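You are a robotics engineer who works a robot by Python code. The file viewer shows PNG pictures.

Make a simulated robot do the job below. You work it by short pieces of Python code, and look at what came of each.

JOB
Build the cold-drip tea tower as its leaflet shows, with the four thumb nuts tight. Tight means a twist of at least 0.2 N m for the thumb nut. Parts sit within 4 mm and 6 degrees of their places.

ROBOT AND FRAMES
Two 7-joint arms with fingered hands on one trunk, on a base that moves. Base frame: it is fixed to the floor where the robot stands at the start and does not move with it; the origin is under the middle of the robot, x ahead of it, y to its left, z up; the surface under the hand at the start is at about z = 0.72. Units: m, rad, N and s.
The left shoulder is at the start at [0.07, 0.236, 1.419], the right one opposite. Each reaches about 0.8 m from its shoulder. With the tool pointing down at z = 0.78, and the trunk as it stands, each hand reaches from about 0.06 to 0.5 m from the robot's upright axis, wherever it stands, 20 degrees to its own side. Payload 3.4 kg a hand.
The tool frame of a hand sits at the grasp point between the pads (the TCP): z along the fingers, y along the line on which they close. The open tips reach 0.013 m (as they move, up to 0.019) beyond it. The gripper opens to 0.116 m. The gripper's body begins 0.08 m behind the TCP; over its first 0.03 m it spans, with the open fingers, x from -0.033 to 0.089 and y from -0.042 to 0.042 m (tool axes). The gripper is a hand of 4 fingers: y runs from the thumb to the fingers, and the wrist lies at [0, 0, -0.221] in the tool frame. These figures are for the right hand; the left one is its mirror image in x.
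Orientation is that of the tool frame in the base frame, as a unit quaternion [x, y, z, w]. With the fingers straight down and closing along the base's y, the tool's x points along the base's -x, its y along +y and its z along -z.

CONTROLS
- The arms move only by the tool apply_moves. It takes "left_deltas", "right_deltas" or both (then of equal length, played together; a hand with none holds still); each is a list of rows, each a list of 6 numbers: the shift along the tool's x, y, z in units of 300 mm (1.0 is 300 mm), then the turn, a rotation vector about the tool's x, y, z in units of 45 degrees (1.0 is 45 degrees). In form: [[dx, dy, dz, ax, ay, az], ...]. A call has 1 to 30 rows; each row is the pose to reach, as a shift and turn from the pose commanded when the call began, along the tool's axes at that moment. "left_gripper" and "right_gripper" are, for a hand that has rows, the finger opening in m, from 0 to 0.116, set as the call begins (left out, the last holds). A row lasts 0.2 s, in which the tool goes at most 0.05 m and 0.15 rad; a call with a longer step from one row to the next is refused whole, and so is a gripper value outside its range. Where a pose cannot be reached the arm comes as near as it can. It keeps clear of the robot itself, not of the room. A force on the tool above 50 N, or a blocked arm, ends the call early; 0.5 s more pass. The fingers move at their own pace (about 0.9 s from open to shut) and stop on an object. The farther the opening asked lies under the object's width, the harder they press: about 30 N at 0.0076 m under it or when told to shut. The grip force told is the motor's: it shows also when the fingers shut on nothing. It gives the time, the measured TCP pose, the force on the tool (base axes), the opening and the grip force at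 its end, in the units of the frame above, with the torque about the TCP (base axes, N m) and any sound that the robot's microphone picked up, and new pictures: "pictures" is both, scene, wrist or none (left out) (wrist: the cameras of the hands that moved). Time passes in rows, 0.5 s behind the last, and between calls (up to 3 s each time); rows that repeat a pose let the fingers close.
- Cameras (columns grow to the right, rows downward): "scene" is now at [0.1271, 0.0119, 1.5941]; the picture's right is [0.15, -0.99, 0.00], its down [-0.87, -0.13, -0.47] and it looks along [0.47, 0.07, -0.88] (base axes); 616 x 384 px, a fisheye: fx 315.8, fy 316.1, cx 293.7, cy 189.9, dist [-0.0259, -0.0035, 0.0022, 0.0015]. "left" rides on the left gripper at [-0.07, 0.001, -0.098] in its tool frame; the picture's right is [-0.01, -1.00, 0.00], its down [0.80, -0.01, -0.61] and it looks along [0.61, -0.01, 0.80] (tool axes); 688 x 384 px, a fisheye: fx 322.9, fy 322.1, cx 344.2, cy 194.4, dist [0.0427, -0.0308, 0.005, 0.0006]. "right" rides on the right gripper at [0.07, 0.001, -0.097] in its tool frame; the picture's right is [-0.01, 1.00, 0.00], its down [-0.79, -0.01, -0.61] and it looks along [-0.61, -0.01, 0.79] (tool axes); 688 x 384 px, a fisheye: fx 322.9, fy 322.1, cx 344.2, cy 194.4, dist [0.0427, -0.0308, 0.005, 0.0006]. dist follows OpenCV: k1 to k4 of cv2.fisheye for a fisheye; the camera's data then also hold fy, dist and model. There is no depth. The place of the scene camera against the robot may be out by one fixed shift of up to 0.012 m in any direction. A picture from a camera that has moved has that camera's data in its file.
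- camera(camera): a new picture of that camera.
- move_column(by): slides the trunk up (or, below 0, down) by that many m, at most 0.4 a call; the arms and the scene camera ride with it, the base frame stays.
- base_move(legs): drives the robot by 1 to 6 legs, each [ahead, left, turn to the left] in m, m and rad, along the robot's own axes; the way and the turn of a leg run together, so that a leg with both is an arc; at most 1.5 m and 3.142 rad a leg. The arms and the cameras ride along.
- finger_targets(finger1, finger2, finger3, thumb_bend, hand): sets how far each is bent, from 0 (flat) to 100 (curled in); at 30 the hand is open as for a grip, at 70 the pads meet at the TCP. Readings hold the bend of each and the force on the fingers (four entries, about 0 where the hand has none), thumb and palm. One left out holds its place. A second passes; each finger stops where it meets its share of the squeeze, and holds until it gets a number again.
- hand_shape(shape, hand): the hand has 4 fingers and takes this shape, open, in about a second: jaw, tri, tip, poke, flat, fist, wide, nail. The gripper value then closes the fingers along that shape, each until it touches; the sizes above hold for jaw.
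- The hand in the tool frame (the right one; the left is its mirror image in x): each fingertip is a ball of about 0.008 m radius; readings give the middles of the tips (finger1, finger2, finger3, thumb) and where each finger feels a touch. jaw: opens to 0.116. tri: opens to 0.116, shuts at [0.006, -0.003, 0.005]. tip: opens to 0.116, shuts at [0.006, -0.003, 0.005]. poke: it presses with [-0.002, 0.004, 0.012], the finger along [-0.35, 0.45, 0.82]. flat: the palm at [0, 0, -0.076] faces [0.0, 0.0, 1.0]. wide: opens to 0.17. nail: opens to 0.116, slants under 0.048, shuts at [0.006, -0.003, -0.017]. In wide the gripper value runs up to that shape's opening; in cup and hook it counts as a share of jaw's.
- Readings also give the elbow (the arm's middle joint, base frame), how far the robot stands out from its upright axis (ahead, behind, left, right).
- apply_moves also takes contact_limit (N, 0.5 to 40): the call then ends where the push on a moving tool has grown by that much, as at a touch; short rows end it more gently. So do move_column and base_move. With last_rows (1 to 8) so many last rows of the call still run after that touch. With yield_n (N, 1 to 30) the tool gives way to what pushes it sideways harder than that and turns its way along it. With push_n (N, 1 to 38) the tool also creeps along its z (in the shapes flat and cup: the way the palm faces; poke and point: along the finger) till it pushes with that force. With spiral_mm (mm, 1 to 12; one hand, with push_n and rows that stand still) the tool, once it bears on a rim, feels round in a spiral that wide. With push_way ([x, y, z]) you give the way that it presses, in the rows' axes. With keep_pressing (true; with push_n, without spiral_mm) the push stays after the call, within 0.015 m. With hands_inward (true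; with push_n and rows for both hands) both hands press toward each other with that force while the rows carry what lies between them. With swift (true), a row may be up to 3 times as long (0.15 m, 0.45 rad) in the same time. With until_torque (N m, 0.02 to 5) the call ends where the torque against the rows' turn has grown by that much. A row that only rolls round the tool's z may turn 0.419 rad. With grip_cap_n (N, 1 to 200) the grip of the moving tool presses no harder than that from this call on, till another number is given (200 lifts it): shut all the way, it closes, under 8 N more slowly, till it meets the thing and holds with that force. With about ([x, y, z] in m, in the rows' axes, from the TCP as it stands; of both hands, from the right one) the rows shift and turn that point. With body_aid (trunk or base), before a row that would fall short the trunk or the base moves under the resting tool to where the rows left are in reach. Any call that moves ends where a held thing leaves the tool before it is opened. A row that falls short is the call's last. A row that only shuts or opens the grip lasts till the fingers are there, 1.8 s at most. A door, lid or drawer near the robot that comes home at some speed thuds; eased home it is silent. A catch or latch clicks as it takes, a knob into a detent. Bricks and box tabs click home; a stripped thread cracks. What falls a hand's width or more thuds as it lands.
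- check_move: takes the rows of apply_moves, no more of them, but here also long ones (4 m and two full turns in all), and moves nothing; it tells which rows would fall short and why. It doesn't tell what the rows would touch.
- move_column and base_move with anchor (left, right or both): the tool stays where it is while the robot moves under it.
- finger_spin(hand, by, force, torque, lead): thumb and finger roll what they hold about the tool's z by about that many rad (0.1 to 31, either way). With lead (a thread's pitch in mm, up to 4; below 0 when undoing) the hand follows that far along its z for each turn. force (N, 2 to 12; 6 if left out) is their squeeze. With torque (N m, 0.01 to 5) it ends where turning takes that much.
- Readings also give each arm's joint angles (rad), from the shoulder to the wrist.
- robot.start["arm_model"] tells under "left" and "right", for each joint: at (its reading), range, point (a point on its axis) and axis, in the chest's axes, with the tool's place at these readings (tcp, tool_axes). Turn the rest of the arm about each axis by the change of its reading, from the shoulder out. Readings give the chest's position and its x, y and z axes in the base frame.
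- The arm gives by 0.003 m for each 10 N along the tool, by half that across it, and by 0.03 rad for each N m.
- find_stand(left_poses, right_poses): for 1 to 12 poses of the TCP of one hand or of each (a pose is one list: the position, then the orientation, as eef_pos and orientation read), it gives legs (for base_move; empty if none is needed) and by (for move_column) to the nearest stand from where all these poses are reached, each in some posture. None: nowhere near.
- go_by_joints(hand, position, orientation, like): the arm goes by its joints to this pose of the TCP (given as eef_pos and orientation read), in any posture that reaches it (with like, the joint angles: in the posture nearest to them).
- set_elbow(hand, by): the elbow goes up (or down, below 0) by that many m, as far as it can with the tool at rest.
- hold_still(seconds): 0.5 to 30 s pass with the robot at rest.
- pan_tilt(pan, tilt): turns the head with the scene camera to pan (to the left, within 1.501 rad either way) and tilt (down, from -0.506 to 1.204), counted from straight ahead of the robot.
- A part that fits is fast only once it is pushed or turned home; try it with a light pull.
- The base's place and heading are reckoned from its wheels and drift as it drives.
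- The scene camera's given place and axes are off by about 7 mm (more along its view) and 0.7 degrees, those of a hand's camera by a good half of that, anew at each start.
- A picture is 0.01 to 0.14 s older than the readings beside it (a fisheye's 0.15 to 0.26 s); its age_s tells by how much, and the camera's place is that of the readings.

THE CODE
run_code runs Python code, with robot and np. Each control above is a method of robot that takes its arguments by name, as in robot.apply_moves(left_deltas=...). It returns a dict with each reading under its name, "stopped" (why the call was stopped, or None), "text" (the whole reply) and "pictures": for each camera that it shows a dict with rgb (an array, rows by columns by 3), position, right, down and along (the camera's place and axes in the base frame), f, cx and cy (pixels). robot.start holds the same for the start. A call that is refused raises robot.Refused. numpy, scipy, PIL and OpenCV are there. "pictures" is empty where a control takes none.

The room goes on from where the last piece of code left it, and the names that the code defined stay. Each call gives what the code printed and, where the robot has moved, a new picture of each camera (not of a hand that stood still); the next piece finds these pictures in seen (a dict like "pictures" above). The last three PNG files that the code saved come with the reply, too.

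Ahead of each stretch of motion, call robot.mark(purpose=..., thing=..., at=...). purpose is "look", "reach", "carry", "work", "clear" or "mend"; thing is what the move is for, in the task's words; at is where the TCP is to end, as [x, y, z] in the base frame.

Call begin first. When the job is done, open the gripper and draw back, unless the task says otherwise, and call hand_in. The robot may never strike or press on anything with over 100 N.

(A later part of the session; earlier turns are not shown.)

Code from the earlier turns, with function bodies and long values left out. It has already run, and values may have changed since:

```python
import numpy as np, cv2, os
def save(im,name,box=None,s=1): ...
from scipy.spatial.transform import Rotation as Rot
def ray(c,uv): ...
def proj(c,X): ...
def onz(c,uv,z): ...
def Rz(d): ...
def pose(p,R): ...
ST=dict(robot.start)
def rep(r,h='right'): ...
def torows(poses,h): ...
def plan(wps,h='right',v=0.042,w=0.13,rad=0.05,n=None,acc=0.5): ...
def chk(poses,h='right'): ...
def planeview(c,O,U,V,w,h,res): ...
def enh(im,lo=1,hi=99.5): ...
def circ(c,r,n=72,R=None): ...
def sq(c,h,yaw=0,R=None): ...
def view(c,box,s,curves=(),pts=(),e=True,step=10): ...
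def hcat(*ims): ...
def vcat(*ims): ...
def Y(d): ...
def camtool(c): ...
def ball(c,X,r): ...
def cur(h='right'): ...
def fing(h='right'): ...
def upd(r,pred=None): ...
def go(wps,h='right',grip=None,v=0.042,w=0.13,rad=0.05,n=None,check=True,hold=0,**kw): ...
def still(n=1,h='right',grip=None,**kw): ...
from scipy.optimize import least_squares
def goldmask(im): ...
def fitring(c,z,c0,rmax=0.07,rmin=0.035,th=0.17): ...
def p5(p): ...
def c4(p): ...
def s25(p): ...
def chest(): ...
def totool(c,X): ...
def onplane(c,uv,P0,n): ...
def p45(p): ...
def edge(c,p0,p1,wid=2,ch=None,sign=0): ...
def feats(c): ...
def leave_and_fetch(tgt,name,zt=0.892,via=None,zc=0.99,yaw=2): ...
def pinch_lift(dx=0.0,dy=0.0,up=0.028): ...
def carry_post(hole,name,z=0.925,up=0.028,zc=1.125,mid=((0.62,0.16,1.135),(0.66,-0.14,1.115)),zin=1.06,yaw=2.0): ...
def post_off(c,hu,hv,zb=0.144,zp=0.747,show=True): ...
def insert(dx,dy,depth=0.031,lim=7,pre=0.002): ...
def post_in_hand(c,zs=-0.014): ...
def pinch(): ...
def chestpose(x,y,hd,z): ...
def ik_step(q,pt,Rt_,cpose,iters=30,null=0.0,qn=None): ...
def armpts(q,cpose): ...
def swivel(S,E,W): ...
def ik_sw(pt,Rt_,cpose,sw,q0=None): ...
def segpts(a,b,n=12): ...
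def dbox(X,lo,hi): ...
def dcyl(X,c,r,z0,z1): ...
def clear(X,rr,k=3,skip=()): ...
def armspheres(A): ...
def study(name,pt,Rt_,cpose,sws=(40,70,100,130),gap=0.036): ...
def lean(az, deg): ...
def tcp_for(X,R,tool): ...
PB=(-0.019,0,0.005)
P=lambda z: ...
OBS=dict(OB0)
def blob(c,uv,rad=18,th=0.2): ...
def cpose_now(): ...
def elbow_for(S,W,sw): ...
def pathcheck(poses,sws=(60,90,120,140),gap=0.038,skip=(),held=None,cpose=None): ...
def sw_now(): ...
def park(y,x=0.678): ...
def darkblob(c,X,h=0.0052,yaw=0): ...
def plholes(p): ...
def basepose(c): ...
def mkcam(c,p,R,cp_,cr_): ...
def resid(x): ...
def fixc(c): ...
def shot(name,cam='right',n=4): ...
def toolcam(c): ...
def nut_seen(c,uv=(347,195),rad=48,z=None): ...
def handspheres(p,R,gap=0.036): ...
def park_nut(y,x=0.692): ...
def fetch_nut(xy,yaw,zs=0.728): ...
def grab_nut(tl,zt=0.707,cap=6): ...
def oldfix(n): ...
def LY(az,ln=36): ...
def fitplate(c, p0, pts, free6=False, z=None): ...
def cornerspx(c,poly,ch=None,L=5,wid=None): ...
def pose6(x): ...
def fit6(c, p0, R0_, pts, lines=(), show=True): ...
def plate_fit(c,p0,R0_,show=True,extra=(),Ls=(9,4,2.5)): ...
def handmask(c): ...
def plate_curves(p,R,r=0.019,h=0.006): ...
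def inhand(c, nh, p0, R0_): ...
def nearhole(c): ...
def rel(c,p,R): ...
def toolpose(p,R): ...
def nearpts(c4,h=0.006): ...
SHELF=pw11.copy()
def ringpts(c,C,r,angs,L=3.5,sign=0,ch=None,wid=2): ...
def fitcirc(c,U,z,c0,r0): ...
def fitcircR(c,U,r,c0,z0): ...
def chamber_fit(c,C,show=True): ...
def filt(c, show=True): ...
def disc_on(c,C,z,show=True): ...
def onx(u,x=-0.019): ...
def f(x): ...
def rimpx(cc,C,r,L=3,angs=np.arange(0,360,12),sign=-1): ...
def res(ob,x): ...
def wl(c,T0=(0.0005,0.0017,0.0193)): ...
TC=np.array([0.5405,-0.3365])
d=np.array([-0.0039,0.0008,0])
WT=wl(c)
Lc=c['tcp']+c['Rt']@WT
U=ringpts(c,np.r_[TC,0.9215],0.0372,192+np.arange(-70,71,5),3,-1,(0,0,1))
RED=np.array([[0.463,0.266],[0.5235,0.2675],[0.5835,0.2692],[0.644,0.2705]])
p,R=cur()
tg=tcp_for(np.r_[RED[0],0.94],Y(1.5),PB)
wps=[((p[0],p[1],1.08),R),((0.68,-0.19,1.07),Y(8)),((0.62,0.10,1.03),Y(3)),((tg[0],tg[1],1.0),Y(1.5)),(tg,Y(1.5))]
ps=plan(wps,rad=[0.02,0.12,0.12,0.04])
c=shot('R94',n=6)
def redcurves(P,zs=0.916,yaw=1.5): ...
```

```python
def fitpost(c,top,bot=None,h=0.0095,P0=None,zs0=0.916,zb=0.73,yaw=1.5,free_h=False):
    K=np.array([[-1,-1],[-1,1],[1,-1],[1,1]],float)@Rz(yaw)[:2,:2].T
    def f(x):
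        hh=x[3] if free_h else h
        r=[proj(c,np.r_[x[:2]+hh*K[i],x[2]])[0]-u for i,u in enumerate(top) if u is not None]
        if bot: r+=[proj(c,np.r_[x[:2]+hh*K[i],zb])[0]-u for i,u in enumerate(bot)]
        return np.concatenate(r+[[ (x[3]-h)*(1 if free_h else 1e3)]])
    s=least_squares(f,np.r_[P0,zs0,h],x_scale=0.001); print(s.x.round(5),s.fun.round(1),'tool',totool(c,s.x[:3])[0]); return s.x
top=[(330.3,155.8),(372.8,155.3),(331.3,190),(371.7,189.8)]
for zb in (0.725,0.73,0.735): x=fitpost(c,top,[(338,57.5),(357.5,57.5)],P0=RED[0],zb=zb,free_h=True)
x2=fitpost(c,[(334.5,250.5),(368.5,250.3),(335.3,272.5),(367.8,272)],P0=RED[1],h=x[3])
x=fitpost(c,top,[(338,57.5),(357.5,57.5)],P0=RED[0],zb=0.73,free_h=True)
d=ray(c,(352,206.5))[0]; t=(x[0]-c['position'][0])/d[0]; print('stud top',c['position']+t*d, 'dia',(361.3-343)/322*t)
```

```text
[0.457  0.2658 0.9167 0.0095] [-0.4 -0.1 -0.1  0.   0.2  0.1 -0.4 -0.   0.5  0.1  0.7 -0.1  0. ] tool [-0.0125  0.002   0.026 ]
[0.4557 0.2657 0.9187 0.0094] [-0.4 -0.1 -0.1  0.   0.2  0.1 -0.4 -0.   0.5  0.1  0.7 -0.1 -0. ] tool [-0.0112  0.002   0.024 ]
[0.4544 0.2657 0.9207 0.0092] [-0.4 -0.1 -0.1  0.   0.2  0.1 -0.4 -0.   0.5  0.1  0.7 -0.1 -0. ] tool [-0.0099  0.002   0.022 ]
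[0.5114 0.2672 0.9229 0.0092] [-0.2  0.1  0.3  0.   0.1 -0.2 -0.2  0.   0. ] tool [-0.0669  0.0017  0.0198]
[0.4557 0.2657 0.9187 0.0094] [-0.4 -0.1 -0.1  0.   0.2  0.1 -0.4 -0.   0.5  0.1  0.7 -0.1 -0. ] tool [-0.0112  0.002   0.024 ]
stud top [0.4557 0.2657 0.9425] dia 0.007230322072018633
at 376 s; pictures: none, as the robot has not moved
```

```python
def grab_red(tl,name,dest):
    p,R=cur(); d=R@np.array([tl[0]+0.0188,tl[1]-0.0008,0]); zt=0.908
    r=go([((p[0]+d[0],p[1]+d[1],p[2]-0.012),R),((p[0]+d[0],p[1]+d[1],zt),R)],v=0.012,rad=0.006)
    pinch(); print(ST['right_touch'],ST['right_fingertips'])
    robot.mark(purpose='carry',thing=name,at=[float(a_) for a_ in dest])
    p,R=cur()
    r=go([(p+[0,0,0.03],R)],v=0.007,contact_limit=8); assert not r['stopped']
RED[0]=[0.457,0.2658]; RED[1]=[0.518,0.2672]
TEN={k:(SHELF+Rz(1.5)@np.array([sx*0.075,sy*0.075,0]))[:2] for k,(sx,sy) in dict(FR=(1,-1),NR=(-1,-1),FL=(1,1),NL=(-1,1)).items()}; print(TEN)
grab_red((-0.0122,0.002),'red post 1',tcp_for(np.r_[TEN['FR'],1.094],Y(-88.5),PB))
c=shot('R95',n=6)
save(view(c,(290,50,410,290),4),'a.png')
```

```text
{'FR': array([ 0.6185, -0.4088]), 'NR': array([ 0.4685, -0.4127]), 'FL': array([ 0.6146, -0.2588]), 'NL': array([ 0.4646, -0.2628])}
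stopped None | p [0.437  0.2651 0.9076] rv [-0.2  0.1  1.7] F [0.1, -0.3, 0.7] T [0.03, -0.01, 0.0] gap 0.037 grip 0.1 elbow [0.5304, -0.0141, 1.2114] t 377.3
stopped None | p [0.4366 0.2654 0.9074] rv [-0.2  0.1  1.7] F [-0.9, 1.3, -1.0] T [0.01, 0.0, -0.02] gap 0.0141 grip 16.5 elbow [0.5304, -0.0141, 1.2114] t 379.6
[0.1, 15.8, 15.7, 0.0, 0.0, 0.0]
[None, [-0.0189, 0.0104, 0.0042], [-0.0192, -0.0098, 0.0047], None] [[0.0188, 0.004, -0.0001], [-0.0185, 0.015, 0.0038], [-0.0191, -0.0151, 0.0038], [0.0191, -0.008, 0.0008]]
stopped None | p [0.437  0.265  0.9372] rv [-0.2  0.1  1.7] F [-0.1, -0.2, 0.0] T [0.0, -0.01, 0.03] gap 0.0138 grip 15.2 elbow [0.5411, -0.0171, 1.2112] t 381.6
at 382 s; pictures: scene, right, a.png
```

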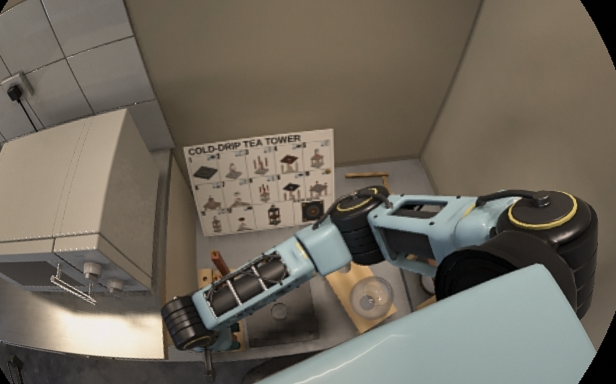

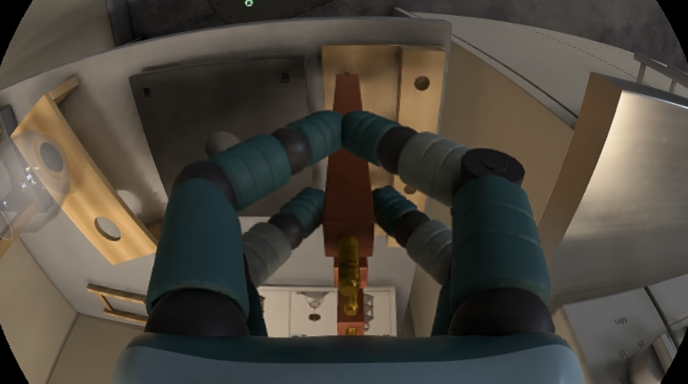

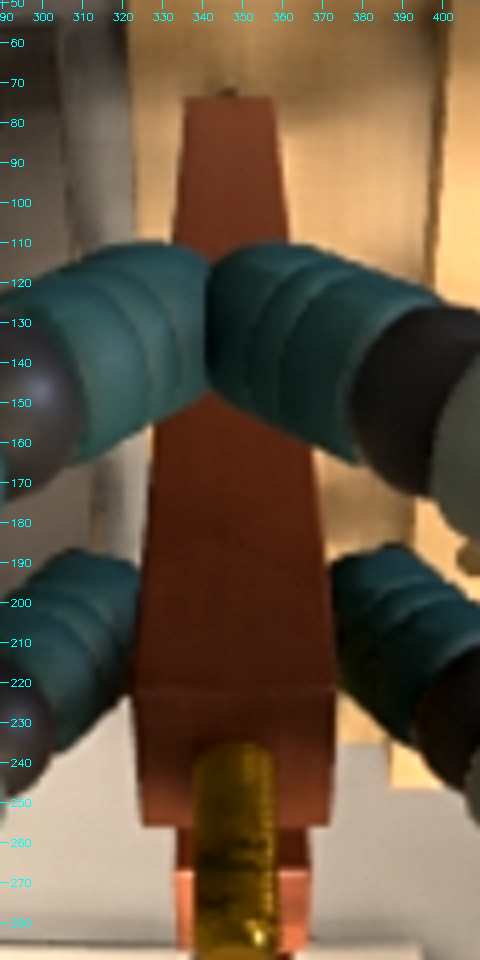

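```python
RCH=(1.0,-1.6,0.0)  # redness
def post_in_hand(c,LP=0.192,show=True,bot=None):
    ct=toolcam(c)
    # shoulder: far edge and side edges
    fl=edge(c,(318,250),(331,250),3,None,-1); fr=edge(c,(366,250),(379,250),3,None,1)
    return fl,fr
ct=toolcam(c)
def fit_inhand(c,top,bot,LP=0.192):
    ct=toolcam(c); K=np.array([[1,-1,0],[1,1,0],[-1,-1,0],[-1,1,0]],float)*0.0095
    def f(x):
        R=Rot.from_rotvec([x[3],x[4],0]).as_matrix()
        r=[proj(ct,x[:3]+R@K[i])[0]-u for i,u in enumerate(top) if u is not None]+[proj(ct,x[:3]+R@(K[i]+[0,0,LP]))[0]-u for i,u in enumerate(bot)]
        return np.concatenate(r)
    s=least_squares(f,[-0.019,0,-0.009,0,0],x_scale=[0.001]*3+[0.01]*2); R=Rot.from_rotvec([s.x[3],s.x[4],0]).as_matrix(); B=s.x[:3]+R@[0,0,LP]
    print('top',s.x[:3],'bottom',B,'tilt',np.degrees(s.x[3:]).round(2),s.fun.round(1)); return B,R
PBT,PR=fit_inhand(c,[(322.7,222),(373.5,221.5),(325,256),(371.5,255.7)],[(335.5,73.8),(358,73.8)])
OBS['red']=lambda X:dbox(X,[0.508,0.257,0.7],[0.655,0.281,0.943])
def post_pose(k,zb,yaw): R=Y(yaw)@PR.T; return (np.r_[TEN[k],zb]-R@PBT,R)
heldpost=lambda:(np.linspace([-0.019,0,0],PBT-[0,0,0.008],14),np.full(14,0.0135))
p,R=cur(); e=post_pose('FR',0.953,-88.5); print(e[0])
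wps=[((p[0]+0.005,0.235,0.975),Y(0)),((0.58,0.11,1.10),Y(-30)),((0.69,-0.10,1.15),Y(-60)),((0.665,-0.33,1.155),Y(-85)),((e[0][0],e[0][1],1.15),e[1]),e]
ps=plan(wps,rad=[0.03,0.1,0.12,0.05,0.01]); pathcheck(ps,sws=(60,100,140),gap=0.014,held=heldpost())
```

```text
top [-0.0204  0.0001 -0.0091] bottom [-0.0197  0.0009  0.1829] tilt [-0.22  0.2 ] [-0.4  0.1 -0.  -0.   0.3  0.1  0.1 -0.1  0.5  0.2 -0.4 -0.2]
[ 0.6178 -0.3885  1.1358]
hand: wall 0.029 red 0.042 chamber 0.096 postFR 0.186
held: postFR 0.011 dark 0.022 shelf 0.028 red 0.034
 arm 60 wall 0.049 chamber 0.184 red 0.198
 arm 100 wall 0.049 red 0.198 chamber 0.285
 arm 140 wall 0.049 red 0.198 chamber 0.285
 d 0.283..0.435 22 rows every row is in reach
at 382 s; pictures: scene
```

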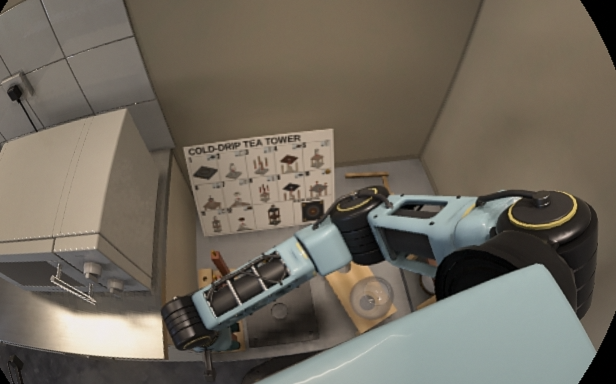

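```python
wps=[((p[0]+0.005,0.235,0.975),Y(0)),((0.60,0.12,1.09),Y(-30)),((0.70,-0.10,1.145),Y(-60)),((0.67,-0.33,1.155),Y(-85)),((e[0][0],e[0][1],1.15),e[1]),e]
r=go(wps,rad=[0.03,0.1,0.12,0.05,0.01],v=0.038); sw_now(); fing()
c=shot('R96',n=8)
B=c['tcp']+c['Rt']@PBT
save(hcat(view(c,(315,45,380,110),9,[sq(B,0.0095,1.5),sq(np.r_[TEN['FR'],0.9186],0.006,1.5),sq(np.r_[TEN['FR'],0.939],0.00475,1.5)]),view(c,(315,45,380,110),9)),'a.png')
save(view(c,(0,0,688,384),2,plate_curves(SHELF,Rz(1.5)),step=50),'b.png')
```

```text
stopped None | p [ 0.6163 -0.3884  1.1356] rv [ -0.3  -0.1 -88.5] F [-1.0, 0.3, -0.5] T [0.04, 0.01, -0.03] gap 0.0138 grip 15.0 elbow [0.3624, -0.3476, 1.5271] t 387.8
swivel 128 d 0.379 arm wall 0.048 chamber 0.286 back 0.367 [0.845, 2.269, -1.51, 1.92, 1.868, -0.953, -0.066]
{'right_finger_gap': 0.0138, 'right_shape': 'tri', 'right_bend': [73.0, 65.0, 66.0, 67.0], 'right_finger forces': [0.0, 13.5, 13.5, 0.0, 0.0, 0.0], 'right_fingertips': [[0.0188, 0.004, -0.0001], [-0.0189, 0.0156, 0.0035], [-0.0191, -0.0151, 0.0038], [0.0191, -0.008, 0.0008]], 'right_touch': [None, [-0.0195, 0.0104, 0.0041], [-0.0188, -0.0094, 0.0031], None]}
at 388 s; pictures: scene, right, a.png, b.png
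```

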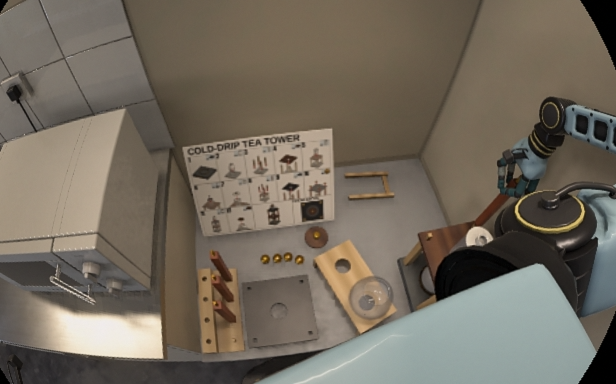

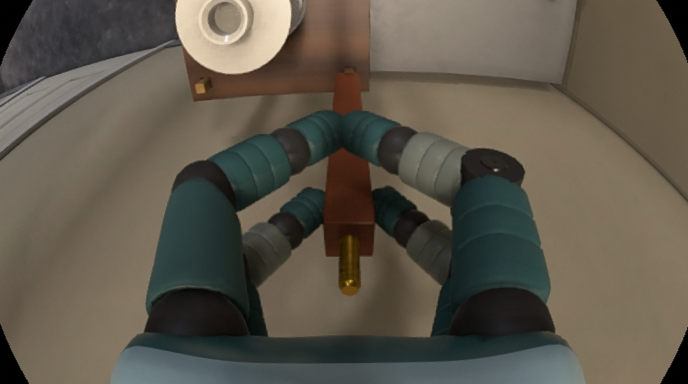

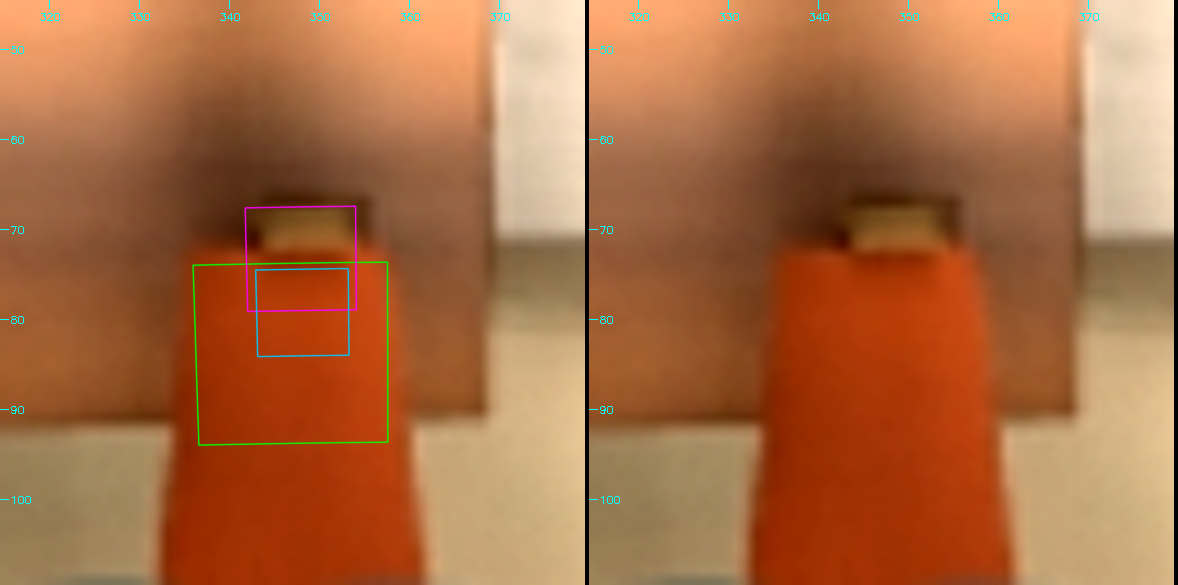

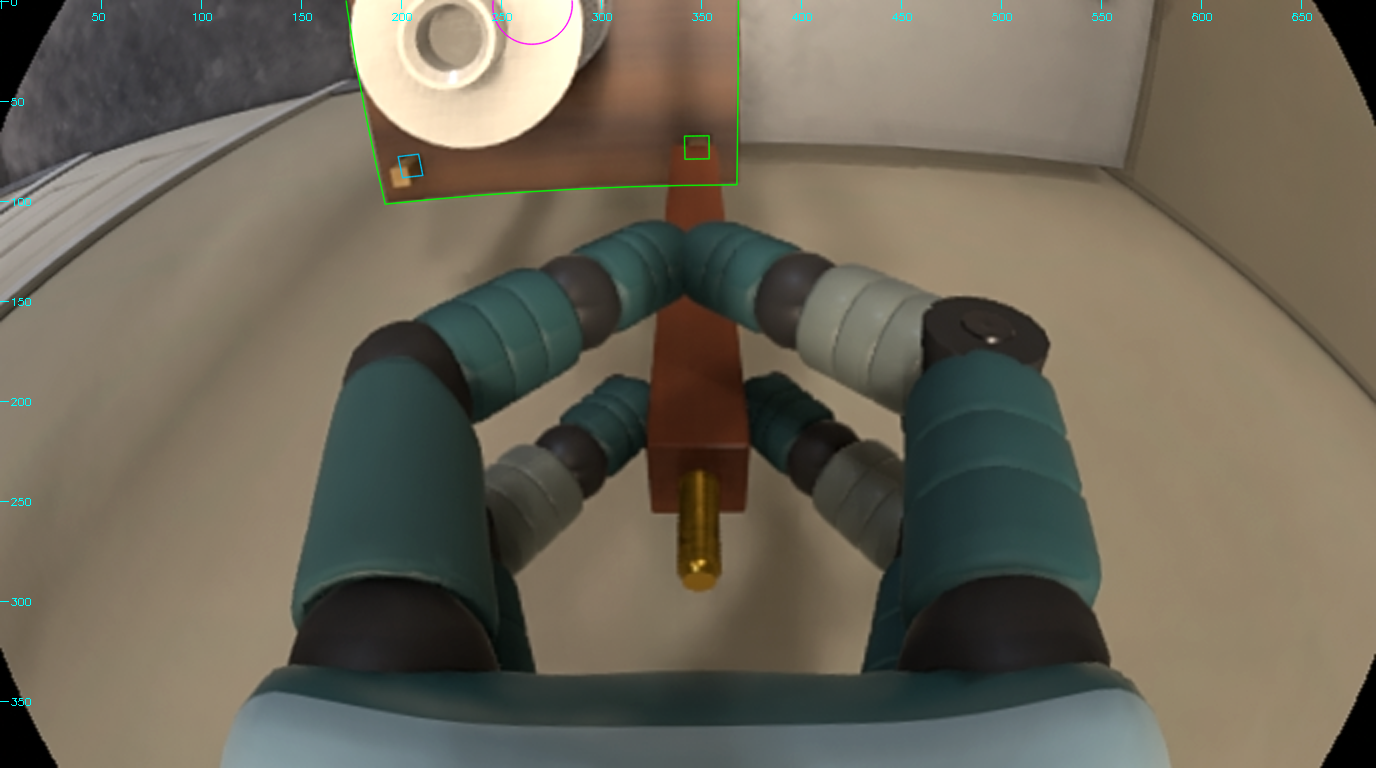

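```python
def red_off(c,tu,tv,pv,pu=346.5,zb=0.183):
    G=(0,1,0); RD=(1,-1.2,-0.3)
    tl=edge(c,(tu-8,tv+2),(tu-2,tv+2),0.8,G,1); tr=edge(c,(tu+2,tv+2),(tu+8,tv+2),0.8,G,-1); tt=edge(c,(tu,tv-2),(tu,tv+2),3,G,1)
    pl=edge(c,(pu-16,pv+4),(pu-7,pv+4),2,RD,1); pr=edge(c,(pu+7,pv+4),(pu+16,pv+4),2,RD,-1); um=(pl[0]+pr[0])/2
    pb=[edge(c,(um+k,pv-3),(um+k,pv+3),1.2,RD,1)[1] for k in (-8,0,8)]
    ex=-c['Rt'][:,0].copy(); ex[2]=0
    T=onz(c,[((tl[0]+tr[0])/2,tt[1])],0.9186)[0]+0.00475*ex
    Pc=onz(c,[(um-0.05,np.median(pb))],c['tcp'][2]-zb)[0]+0.0095*ex
    print('px tenon',tl[0],tr[0],tt[1],'post',pl[0],pr[0],np.round(pb,2)); print('tenon',T,'post',Pc,'d',T-Pc); return T-Pc
d=red_off(c,348.5,67.6,72.3)
print('wall foot',onz(c,[(380,71.5),(450,72.5),(540,80)],0.7195))
```

```text
px tenon 343.65 353.25 67.6 post 335.25 357.8 [72.05 72.35 72.35]
tenon [ 0.619  -0.4076  0.9186] post [ 0.6171 -0.4077  0.9526] d [ 0.002  0.    -0.034]
wall foot [[ 0.6722 -0.4617  0.7195]
 [ 0.789  -0.4566  0.7195]
 [ 0.9648 -0.4504  0.7195]]
at 388 s; pictures: none, as the robot has not moved
```

```python
z0=cur()[0][2]
r=insert(d[0],d[1],depth=0.038,lim=5,pre=0.005); print('went down',z0-cur()[0][2]); fing()
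c=shot('R97',n=6); B=c['tcp']+c['Rt']@PBT; print(B)
save(hcat(view(c,(315,45,380,110),9,[sq(np.r_[0.619,-0.4076,0.9186],0.0095,1.5)]),view(c,(290,180,410,310),4.5)),'a.png')
```

```text
stopped stopped in row 14 (right hand): the force on the tool changed by as much as was asked; the commanded pose now lies on the row's line, as far along as the tool got | p [ 0.6184 -0.3884  1.1053] rv [ -0.3  -0.2 -88.5] F [0.2, -0.3, 3.0] T [-0.05, 0.01, 0.0] gap 0.0138 grip 16.3 elbow [0.3786, -0.3535, 1.5163] t 391.2
went down 0.030355846642533102
{'right_finger_gap': 0.0138, 'right_shape': 'tri', 'right_bend': [73.0, 65.0, 66.0, 67.0], 'right_finger forces': [0.0, 14.9, 15.1, 0.0, 0.1, 0.0], 'right_fingertips': [[0.0188, 0.004, -0.0001], [-0.0189, 0.0156, 0.0035], [-0.0195, -0.0136, 0.0039], [0.0191, -0.008, 0.0008]], 'right_touch': [None, [-0.0188, 0.0112, 0.0033], [-0.0193, -0.0088, 0.0047], None]}
[ 0.6197 -0.4092  0.9225]
at 391 s; pictures: scene, right, a.png
```

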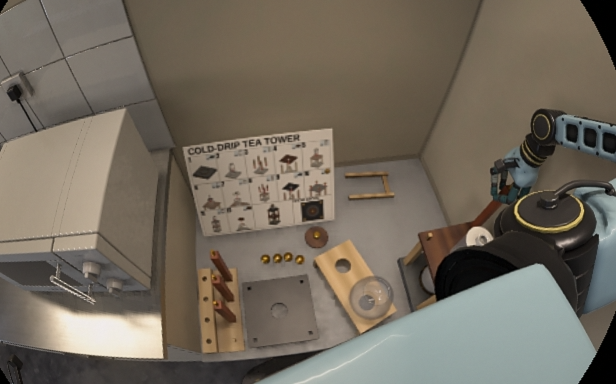

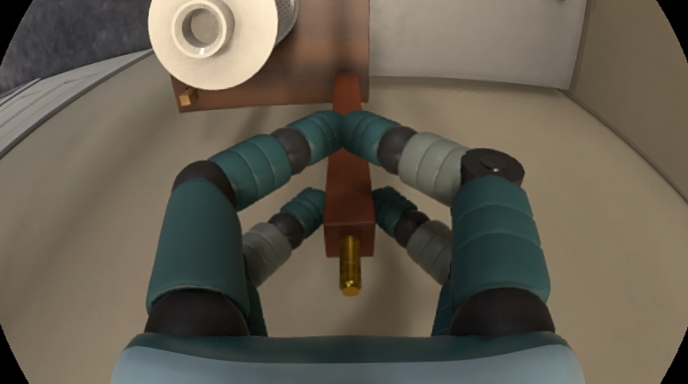

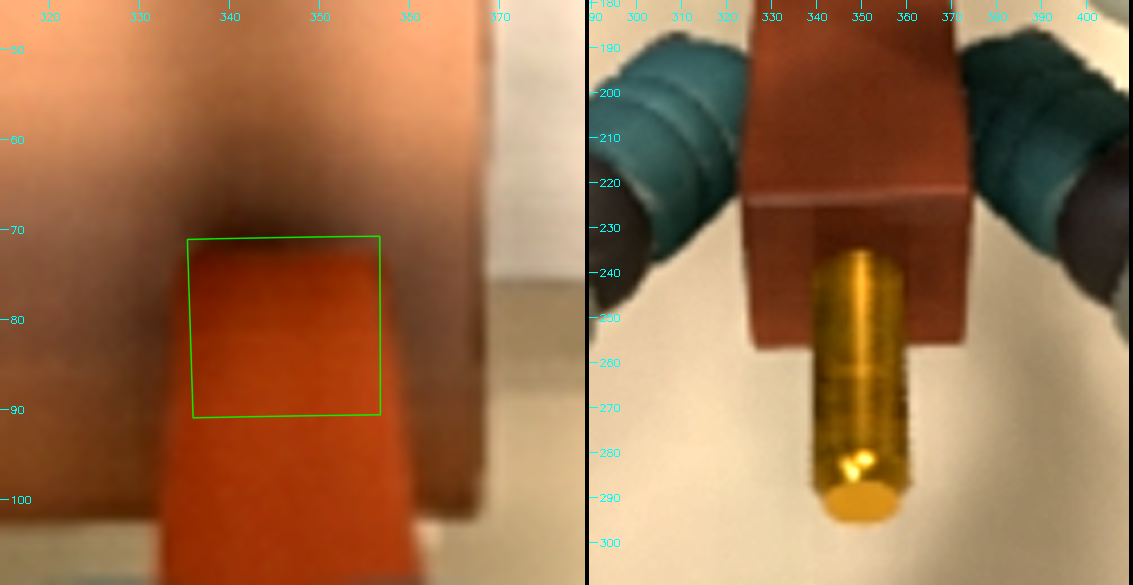

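```python
p,R=cur()
robot.mark(purpose='clear',thing='red post 1',at=[float(p[0]),float(p[1]),1.17])
still(1,grip=0.036)
c=shot('R98',n=8)
save(hcat(view(c,(315,45,380,110),9,[sq(np.r_[0.619,-0.4076,0.9186],0.0095,1.5)]),view(c,(290,180,410,310),4.5)),'a.png')
cs=shot('S98','scene',n=8); save(view(cs,(440,170,530,260),8),'b.png')
```

```text
stopped None | p [ 0.618  -0.3885  1.1054] rv [ -0.3  -0.2 -88.5] F [-0.1, 0.6, 0.1] T [0.01, -0.01, -0.01] gap 0.0363 grip 0.0 elbow [0.3786, -0.3535, 1.5163] t 392.3
at 392 s; pictures: scene, right, a.png, b.png
```

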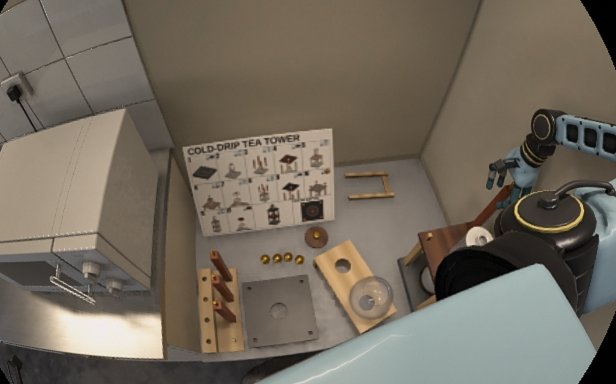

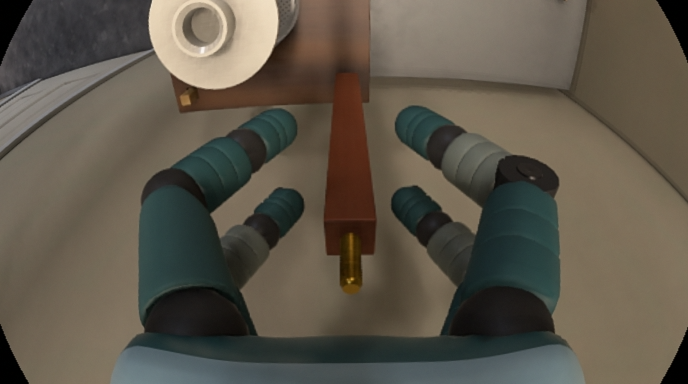

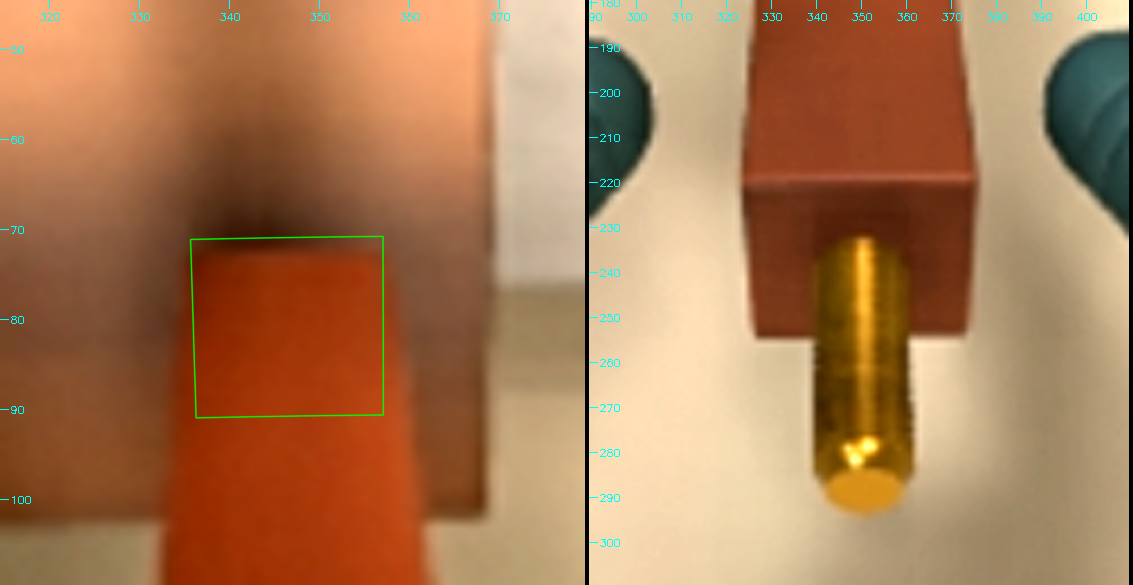

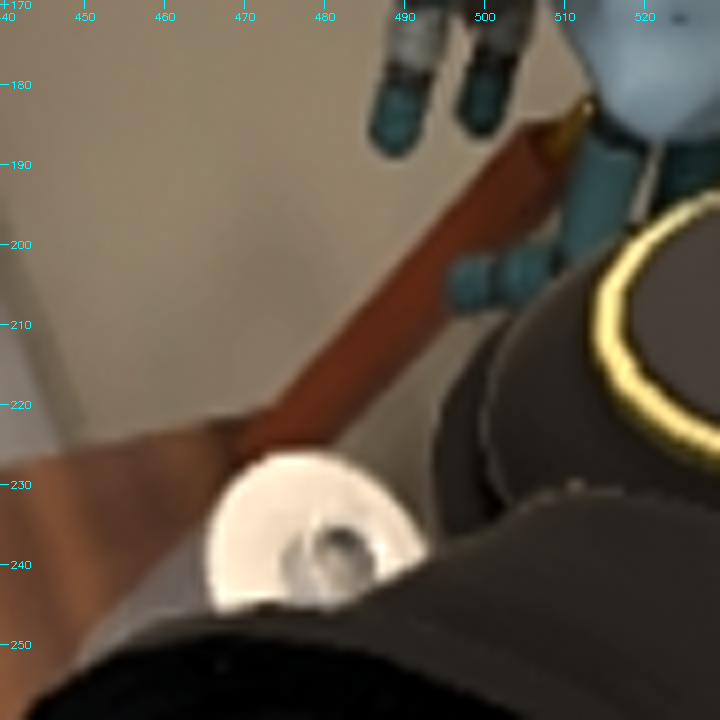

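```python
def addred(k): OBS['red'+k]=(lambda P:(lambda X:np.minimum(dbox(X,[P[0]-0.0098,P[1]-0.0098,0.919],[P[0]+0.0098,P[1]+0.0098,1.115]),dcyl(X,P,0.004,0.919,1.139))))(TEN[k].copy())
TEN['FR']=np.array([0.619,-0.4076]); addred('FR')
p,R=cur(); tg=tcp_for(np.r_[RED[1],0.94],Y(1.5),PB)
wps=[((p[0],p[1]+0.06,1.12),R),((0.69,-0.17,1.09),Y(-60)),((0.63,0.11,1.03),Y(-20)),((tg[0],tg[1],1.0),Y(1.5)),(tg,Y(1.5))]
ps=plan(wps,rad=[0.025,0.12,0.12,0.04]); pathcheck(ps[:-3],sws=(60,140),gap=0.036)
robot.mark(purpose='reach',thing='red post 2',at=[float(tg[0]),float(tg[1]),0.908])
r=go(wps,rad=[0.025,0.12,0.12,0.04]); sw_now()
c=shot('R99',n=6)
def red_seen(c,P0):
    ct=c; x=np.r_[P0,0.9167]
    for it in range(2):
        u=proj(c,sq(x,0.0095,1.5)); ul,ur=u[:,0].min(),u[:,0].max(); vt,vb=u[:,1].min(),u[:,1].max(); L=12 if it==0 else 4
        RD=(1,-1.5,0); vm=vt-14
        l=edge(c,(ul-L+2,vm),(ul+L+2,vm),3,RD,1); r_=edge(c,(ur-L-2,vm),(ur+L-2,vm),3,RD,-1)
        Xm=ray(c,((l[0]+r_[0])/2,vm))[0]; t=(x[0]-0.0095-c['position'][0])/Xm[0]; x[1]=(c['position']+t*Xm)[1]+0.00025
    return x
save(view(c,(290,40,410,280),4,redcurves(RED[1],0.9167)),'a.png')
```

```text
hand: redFR 0.008 wall 0.045 red 0.046 chamber 0.065
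 arm 60 wall 0.066 redFR 0.150 chamber 0.167
 arm 140 wall 0.066 redFR 0.154 red 0.242
 d 0.318..0.418 18 rows every row is in reach
stopped None | p [0.4979 0.2677 0.9478] rv [0.1 0.1 1.4] F [-0.2, 0.7, -0.8] T [0.01, -0.05, -0.01] gap 0.036 grip 0.0 elbow [0.5593, -0.0279, 1.2222] t 397.9
swivel 56 d 0.454 arm red 0.187 bulb 0.277 chamber 0.281 [0.759, 0.127, -1.573, 1.543, 0.764, -1.452, 0.255]
at 398 s; pictures: scene, right, a.png
```

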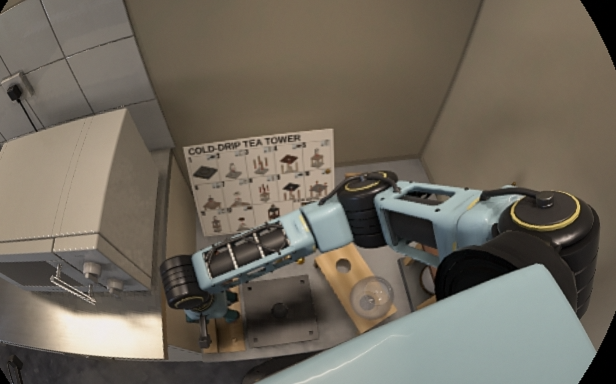

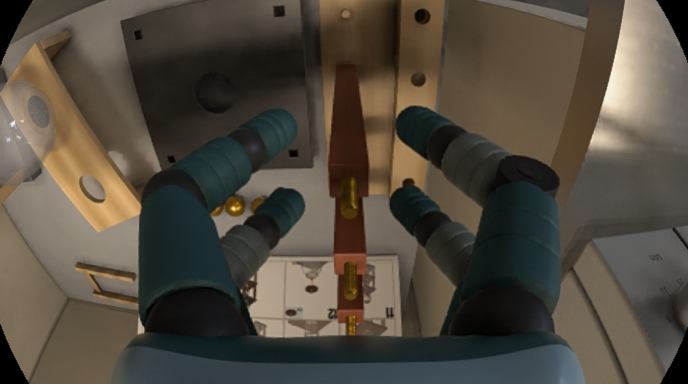

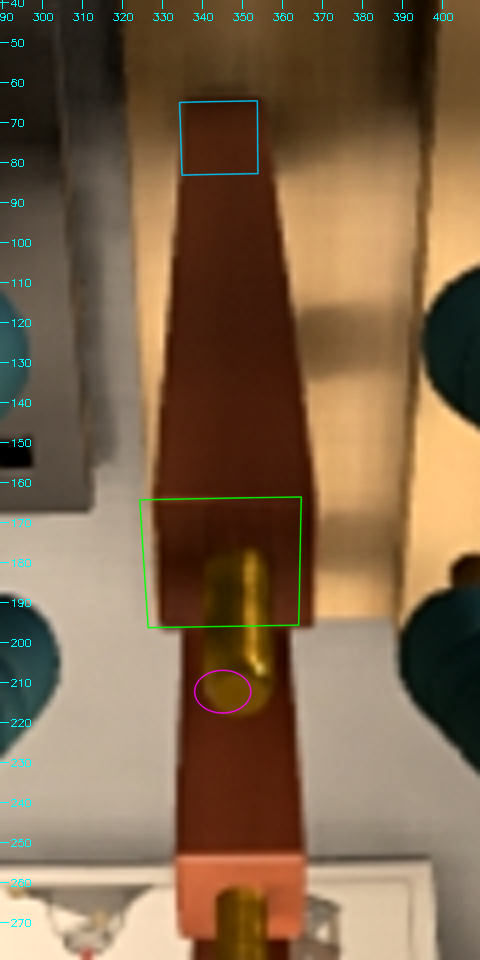

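```python
x=fitpost(c,[(328,164.3),(369,164),(329.5,196.7),(368,196.3)],[(336.3,63.5),(355.5,63.5)],P0=RED[1],zb=0.725)
x3=fitpost(c,[(333.3,253.3),(365.8,253),(334.3,274),(365,273.5)],P0=RED[2])
tl=totool(c,x[:3])[0]; RED[1]=x[:2]; RED[2]=[x[0]+0.061,x[1]+0.0015]; RED[3]=[x[0]+0.122,x[1]+0.003]
grab_red(tl,'red post 2',tcp_for(np.r_[TEN['FL'],1.10],Y(-178.5),PB))
c=shot('R100',n=6)
save(view(c,(290,50,410,290),4),'a.png')
```

```text
[0.5176 0.269  0.9175 0.0095] [ 0.1  0.3 -0.3 -0.1  0.5  0.1 -0.2 -0.2  0.   0.  -0.  -0.3  0. ] tool [-0.0198  0.0007  0.0303]
[0.5772 0.2704 0.9188 0.0095] [-0.2  0.2  0.  -0.1  0.1 -0.1  0.  -0.1  0. ] tool [-0.0793  0.0007  0.0288]
stopped None | p [0.5    0.2677 0.907 ] rv [0.1 0.1 1.4] F [-0.3, -0.4, 0.8] T [0.02, 0.0, 0.02] gap 0.036 grip 0.0 elbow [0.5487, -0.0237, 1.2201] t 399.6
stopped None | p [0.5005 0.2676 0.9065] rv [0.1 0.1 1.4] F [-0.3, 0.5, -0.6] T [-0.01, 0.05, -0.02] gap 0.0146 grip 18.1 elbow [0.5487, -0.0237, 1.2201] t 400.9
[0.1, 16.8, 16.8, 0.0, 0.0, 0.1]
[None, [-0.0195, 0.0099, 0.0045], [-0.0194, -0.0099, 0.0042], None] [[0.0191, 0.0035, 0.0], [-0.0188, 0.0145, 0.0041], [-0.0188, -0.0148, 0.0042], [0.018, -0.0076, 0.0014]]
stopped None | p [0.5003 0.2673 0.9363] rv [0.1 0.1 1.4] F [0.5, 0.0, -0.9] T [-0.04, 0.03, 0.01] gap 0.0146 grip 17.2 elbow [0.5625, -0.0281, 1.2235] t 402.8
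at 403 s; pictures: scene, right, a.png
```

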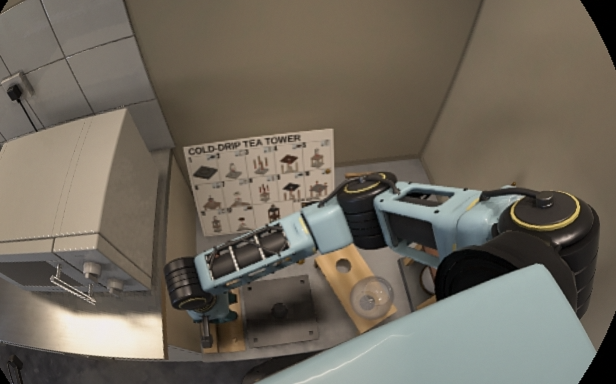

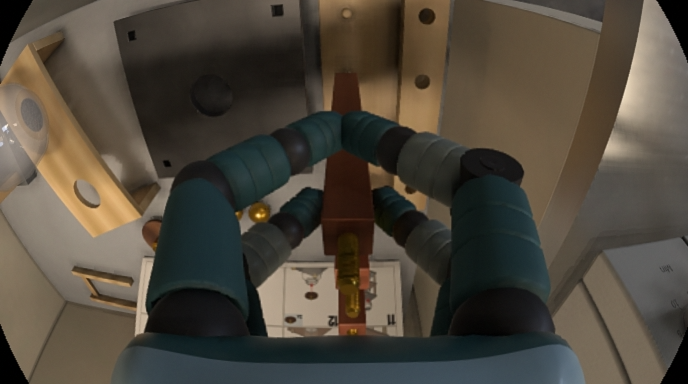

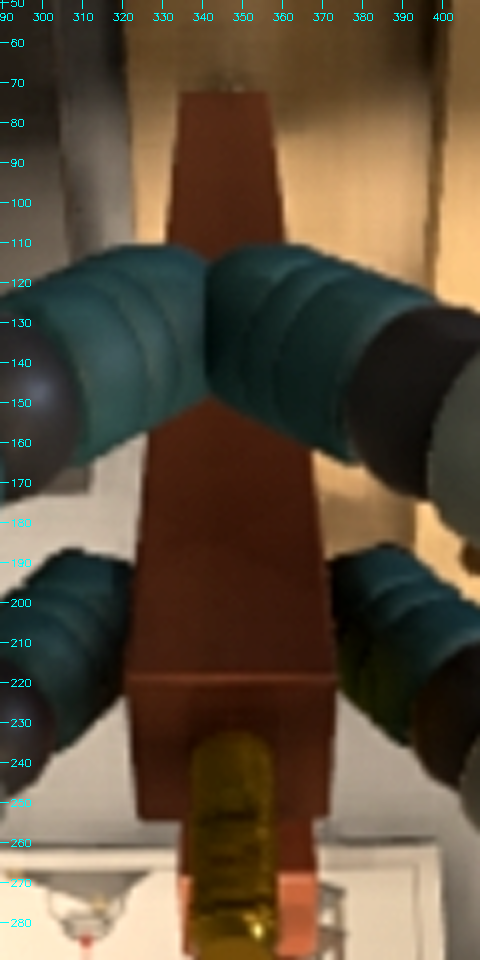

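```python
PBT,PR=fit_inhand(c,[(321.3,219),(373,218.5),(323.7,254.3),(371.3,253.8)],[(334.3,72.5),(356.7,72.5)])
OBS['red']=lambda X:dbox(X,[0.568,0.259,0.7],[0.652,0.283,0.943])
p,R=cur(); W={}
for yw in (-88.5,-178.5):
    e=post_pose('FL',0.955,yw); f_=lambda a_:Y(1.5+(yw-1.5)*a_)
    W[yw]=[((p[0]+0.003,0.232,0.975),f_(0.05)),((0.61,0.12,1.09),f_(0.35)),((0.70,-0.08,1.145),f_(0.68)),((e[0][0]+0.015,e[0][1]+0.03,1.152),f_(0.97)),((e[0][0],e[0][1],1.15),e[1]),e]
    ps=plan(W[yw],rad=[0.03,0.1,0.12,0.05,0.01]); pathcheck(ps,sws=(60,140),gap=0.014,held=heldpost())
```

```text
top [-0.0178 -0.0002 -0.0104] bottom [-0.0181 -0.0002  0.1816] tilt [ 0.01 -0.09] [-0.4  0.2  0.1 -0.1  0.3  0.  -0.1 -0.1  0.4  0.2 -0.3 -0.2]
hand: red 0.039 chamber 0.112 redFR 0.130 wall 0.176
held: postFL 0.013 dark 0.023 shelf 0.030 red 0.034
 arm 60 wall 0.104 redFR 0.156 chamber 0.184
 arm 140 wall 0.118 red 0.196 redFR 0.232
 d 0.279..0.448 18 rows every row is in reach
hand: red 0.038 redFR 0.099 chamber 0.112 wall 0.166
held: postFL 0.013 dark 0.023 shelf 0.030 red 0.034
 arm 60 wall 0.103 redFR 0.155 chamber 0.184
 arm 140 wall 0.115 red 0.196 redFR 0.223
 d 0.300..0.448 27 rows every row is in reach
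at 403 s; pictures: scene
```

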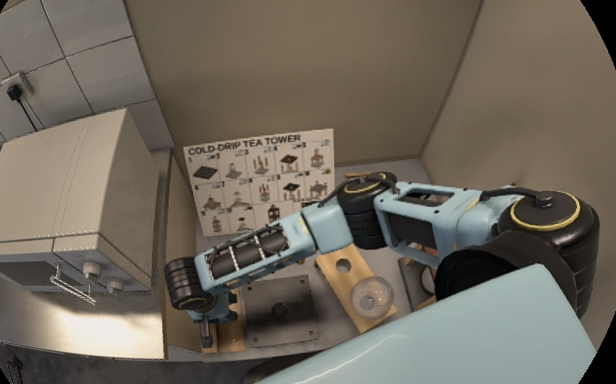

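```python
robot.mark(purpose='carry',thing='red post 2',at=[float(a_) for a_ in post_pose('FL',0.922,-88.5)[0]])
r=go(W[-88.5],rad=[0.03,0.1,0.12,0.05,0.01],v=0.038); sw_now()
c=shot('R101',n=8)
B=c['tcp']+c['Rt']@PBT
save(hcat(view(c,(315,45,380,110),9,[sq(B,0.0095,1.5),sq(np.r_[TEN['FL'],0.9186],0.006,1.5),sq(np.r_[TEN['FL'],0.939],0.00475,1.5)]),view(c,(315,45,380,110),9)),'a.png')
save(view(c,(150,0,480,260),3.5,[sq(np.r_[TEN['FR'],0.9186],0.0095,1.5),sq(SHELF,0.095,1.5)],step=20),'b.png')
```

```text
stopped None | p [ 0.6142 -0.2407  1.1369] rv [  0.1   0.1 -88.5] F [1.0, -0.8, -0.1] T [0.01, 0.01, 0.01] gap 0.0146 grip 17.6 elbow [0.3851, -0.3472, 1.5303] t 408.1
swivel 123 d 0.281 arm wall 0.081 redFR 0.232 chamber 0.293 [0.768, 2.208, -1.319, 2.332, 1.627, -0.956, 0.527]
at 408 s; pictures: scene, right, a.png, b.png
```

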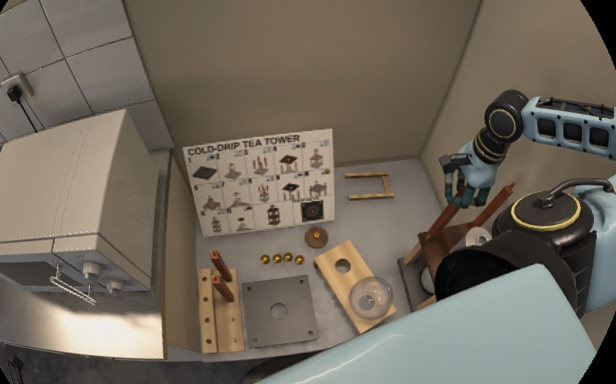

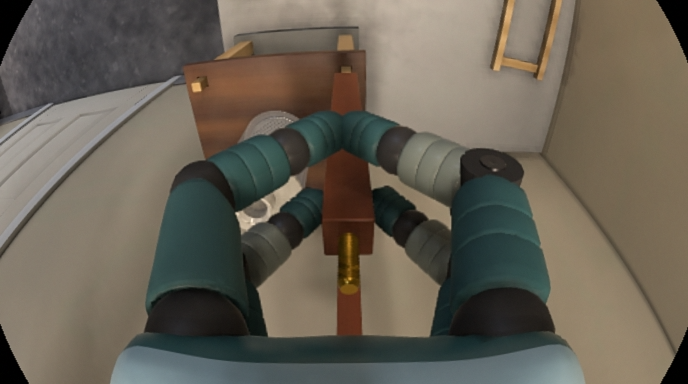

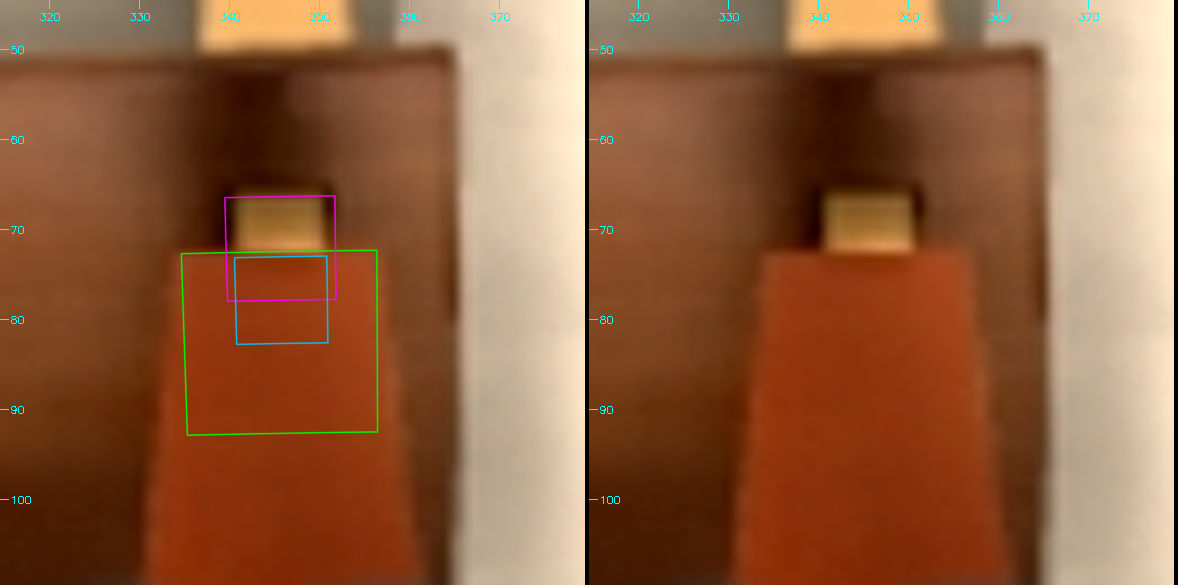

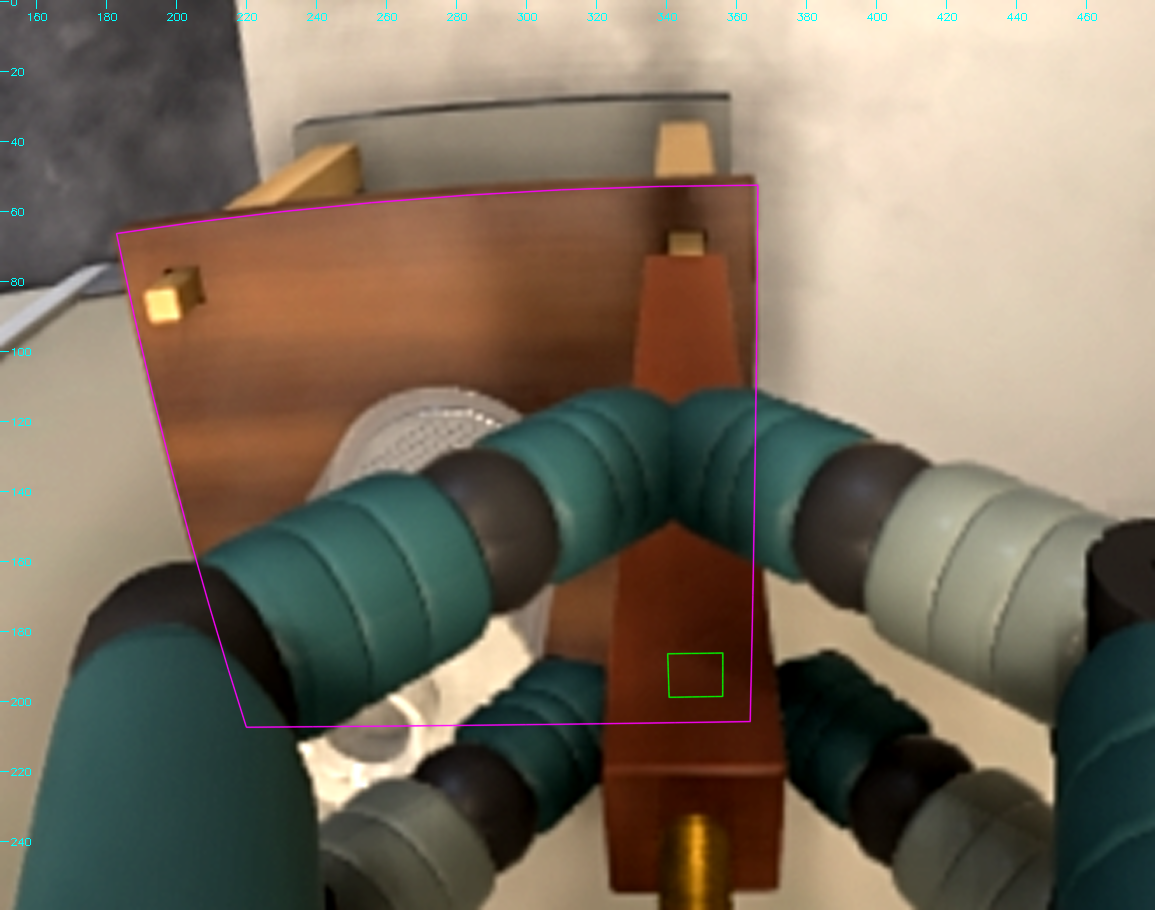

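```python
d=red_off(c,345.7,66,72.3,345.3,zb=PBT[2]); ex=-c['Rt'][:,0]; d=d+0.0009*ex; print(d)
assert np.linalg.norm(d[:2])<0.003
z0=cur()[0][2]
r=insert(d[0],d[1],depth=0.039,lim=5,pre=0.005); print('went down',z0-cur()[0][2])
c=shot('R102',n=6); B=c['tcp']+c['Rt']@PBT; print(B)
save(hcat(view(c,(315,45,380,110),9,[sq(np.r_[TEN['FL'],0.9186],0.0095,1.5)]),view(c,(290,180,410,310),4.5)),'a.png')
```

```text
px tenon 340.7 350.3 66.2 post 334.95 356.2 [71.25 72.55 71.75]
tenon [ 0.6144 -0.2574  0.9186] post [ 0.6144 -0.2579  0.9553] d [-0.      0.0004 -0.0367]
[ 0.     -0.0005 -0.0367]
stopped stopped in row 15 (right hand): the force on the tool changed by as much as was asked; the commanded pose now lies on the row's line, as far along as the tool got | p [ 0.6146 -0.2415  1.1046] rv [  0.    0.  -88.6] F [0.5, 0.0, 1.9] T [-0.03, -0.02, 0.03] gap 0.015 grip 18.0 elbow [0.4075, -0.3512, 1.5208] t 411.6
went down 0.032301460167426965
[ 0.6148 -0.2596  0.923 ]
at 412 s; pictures: scene, right, a.png
```

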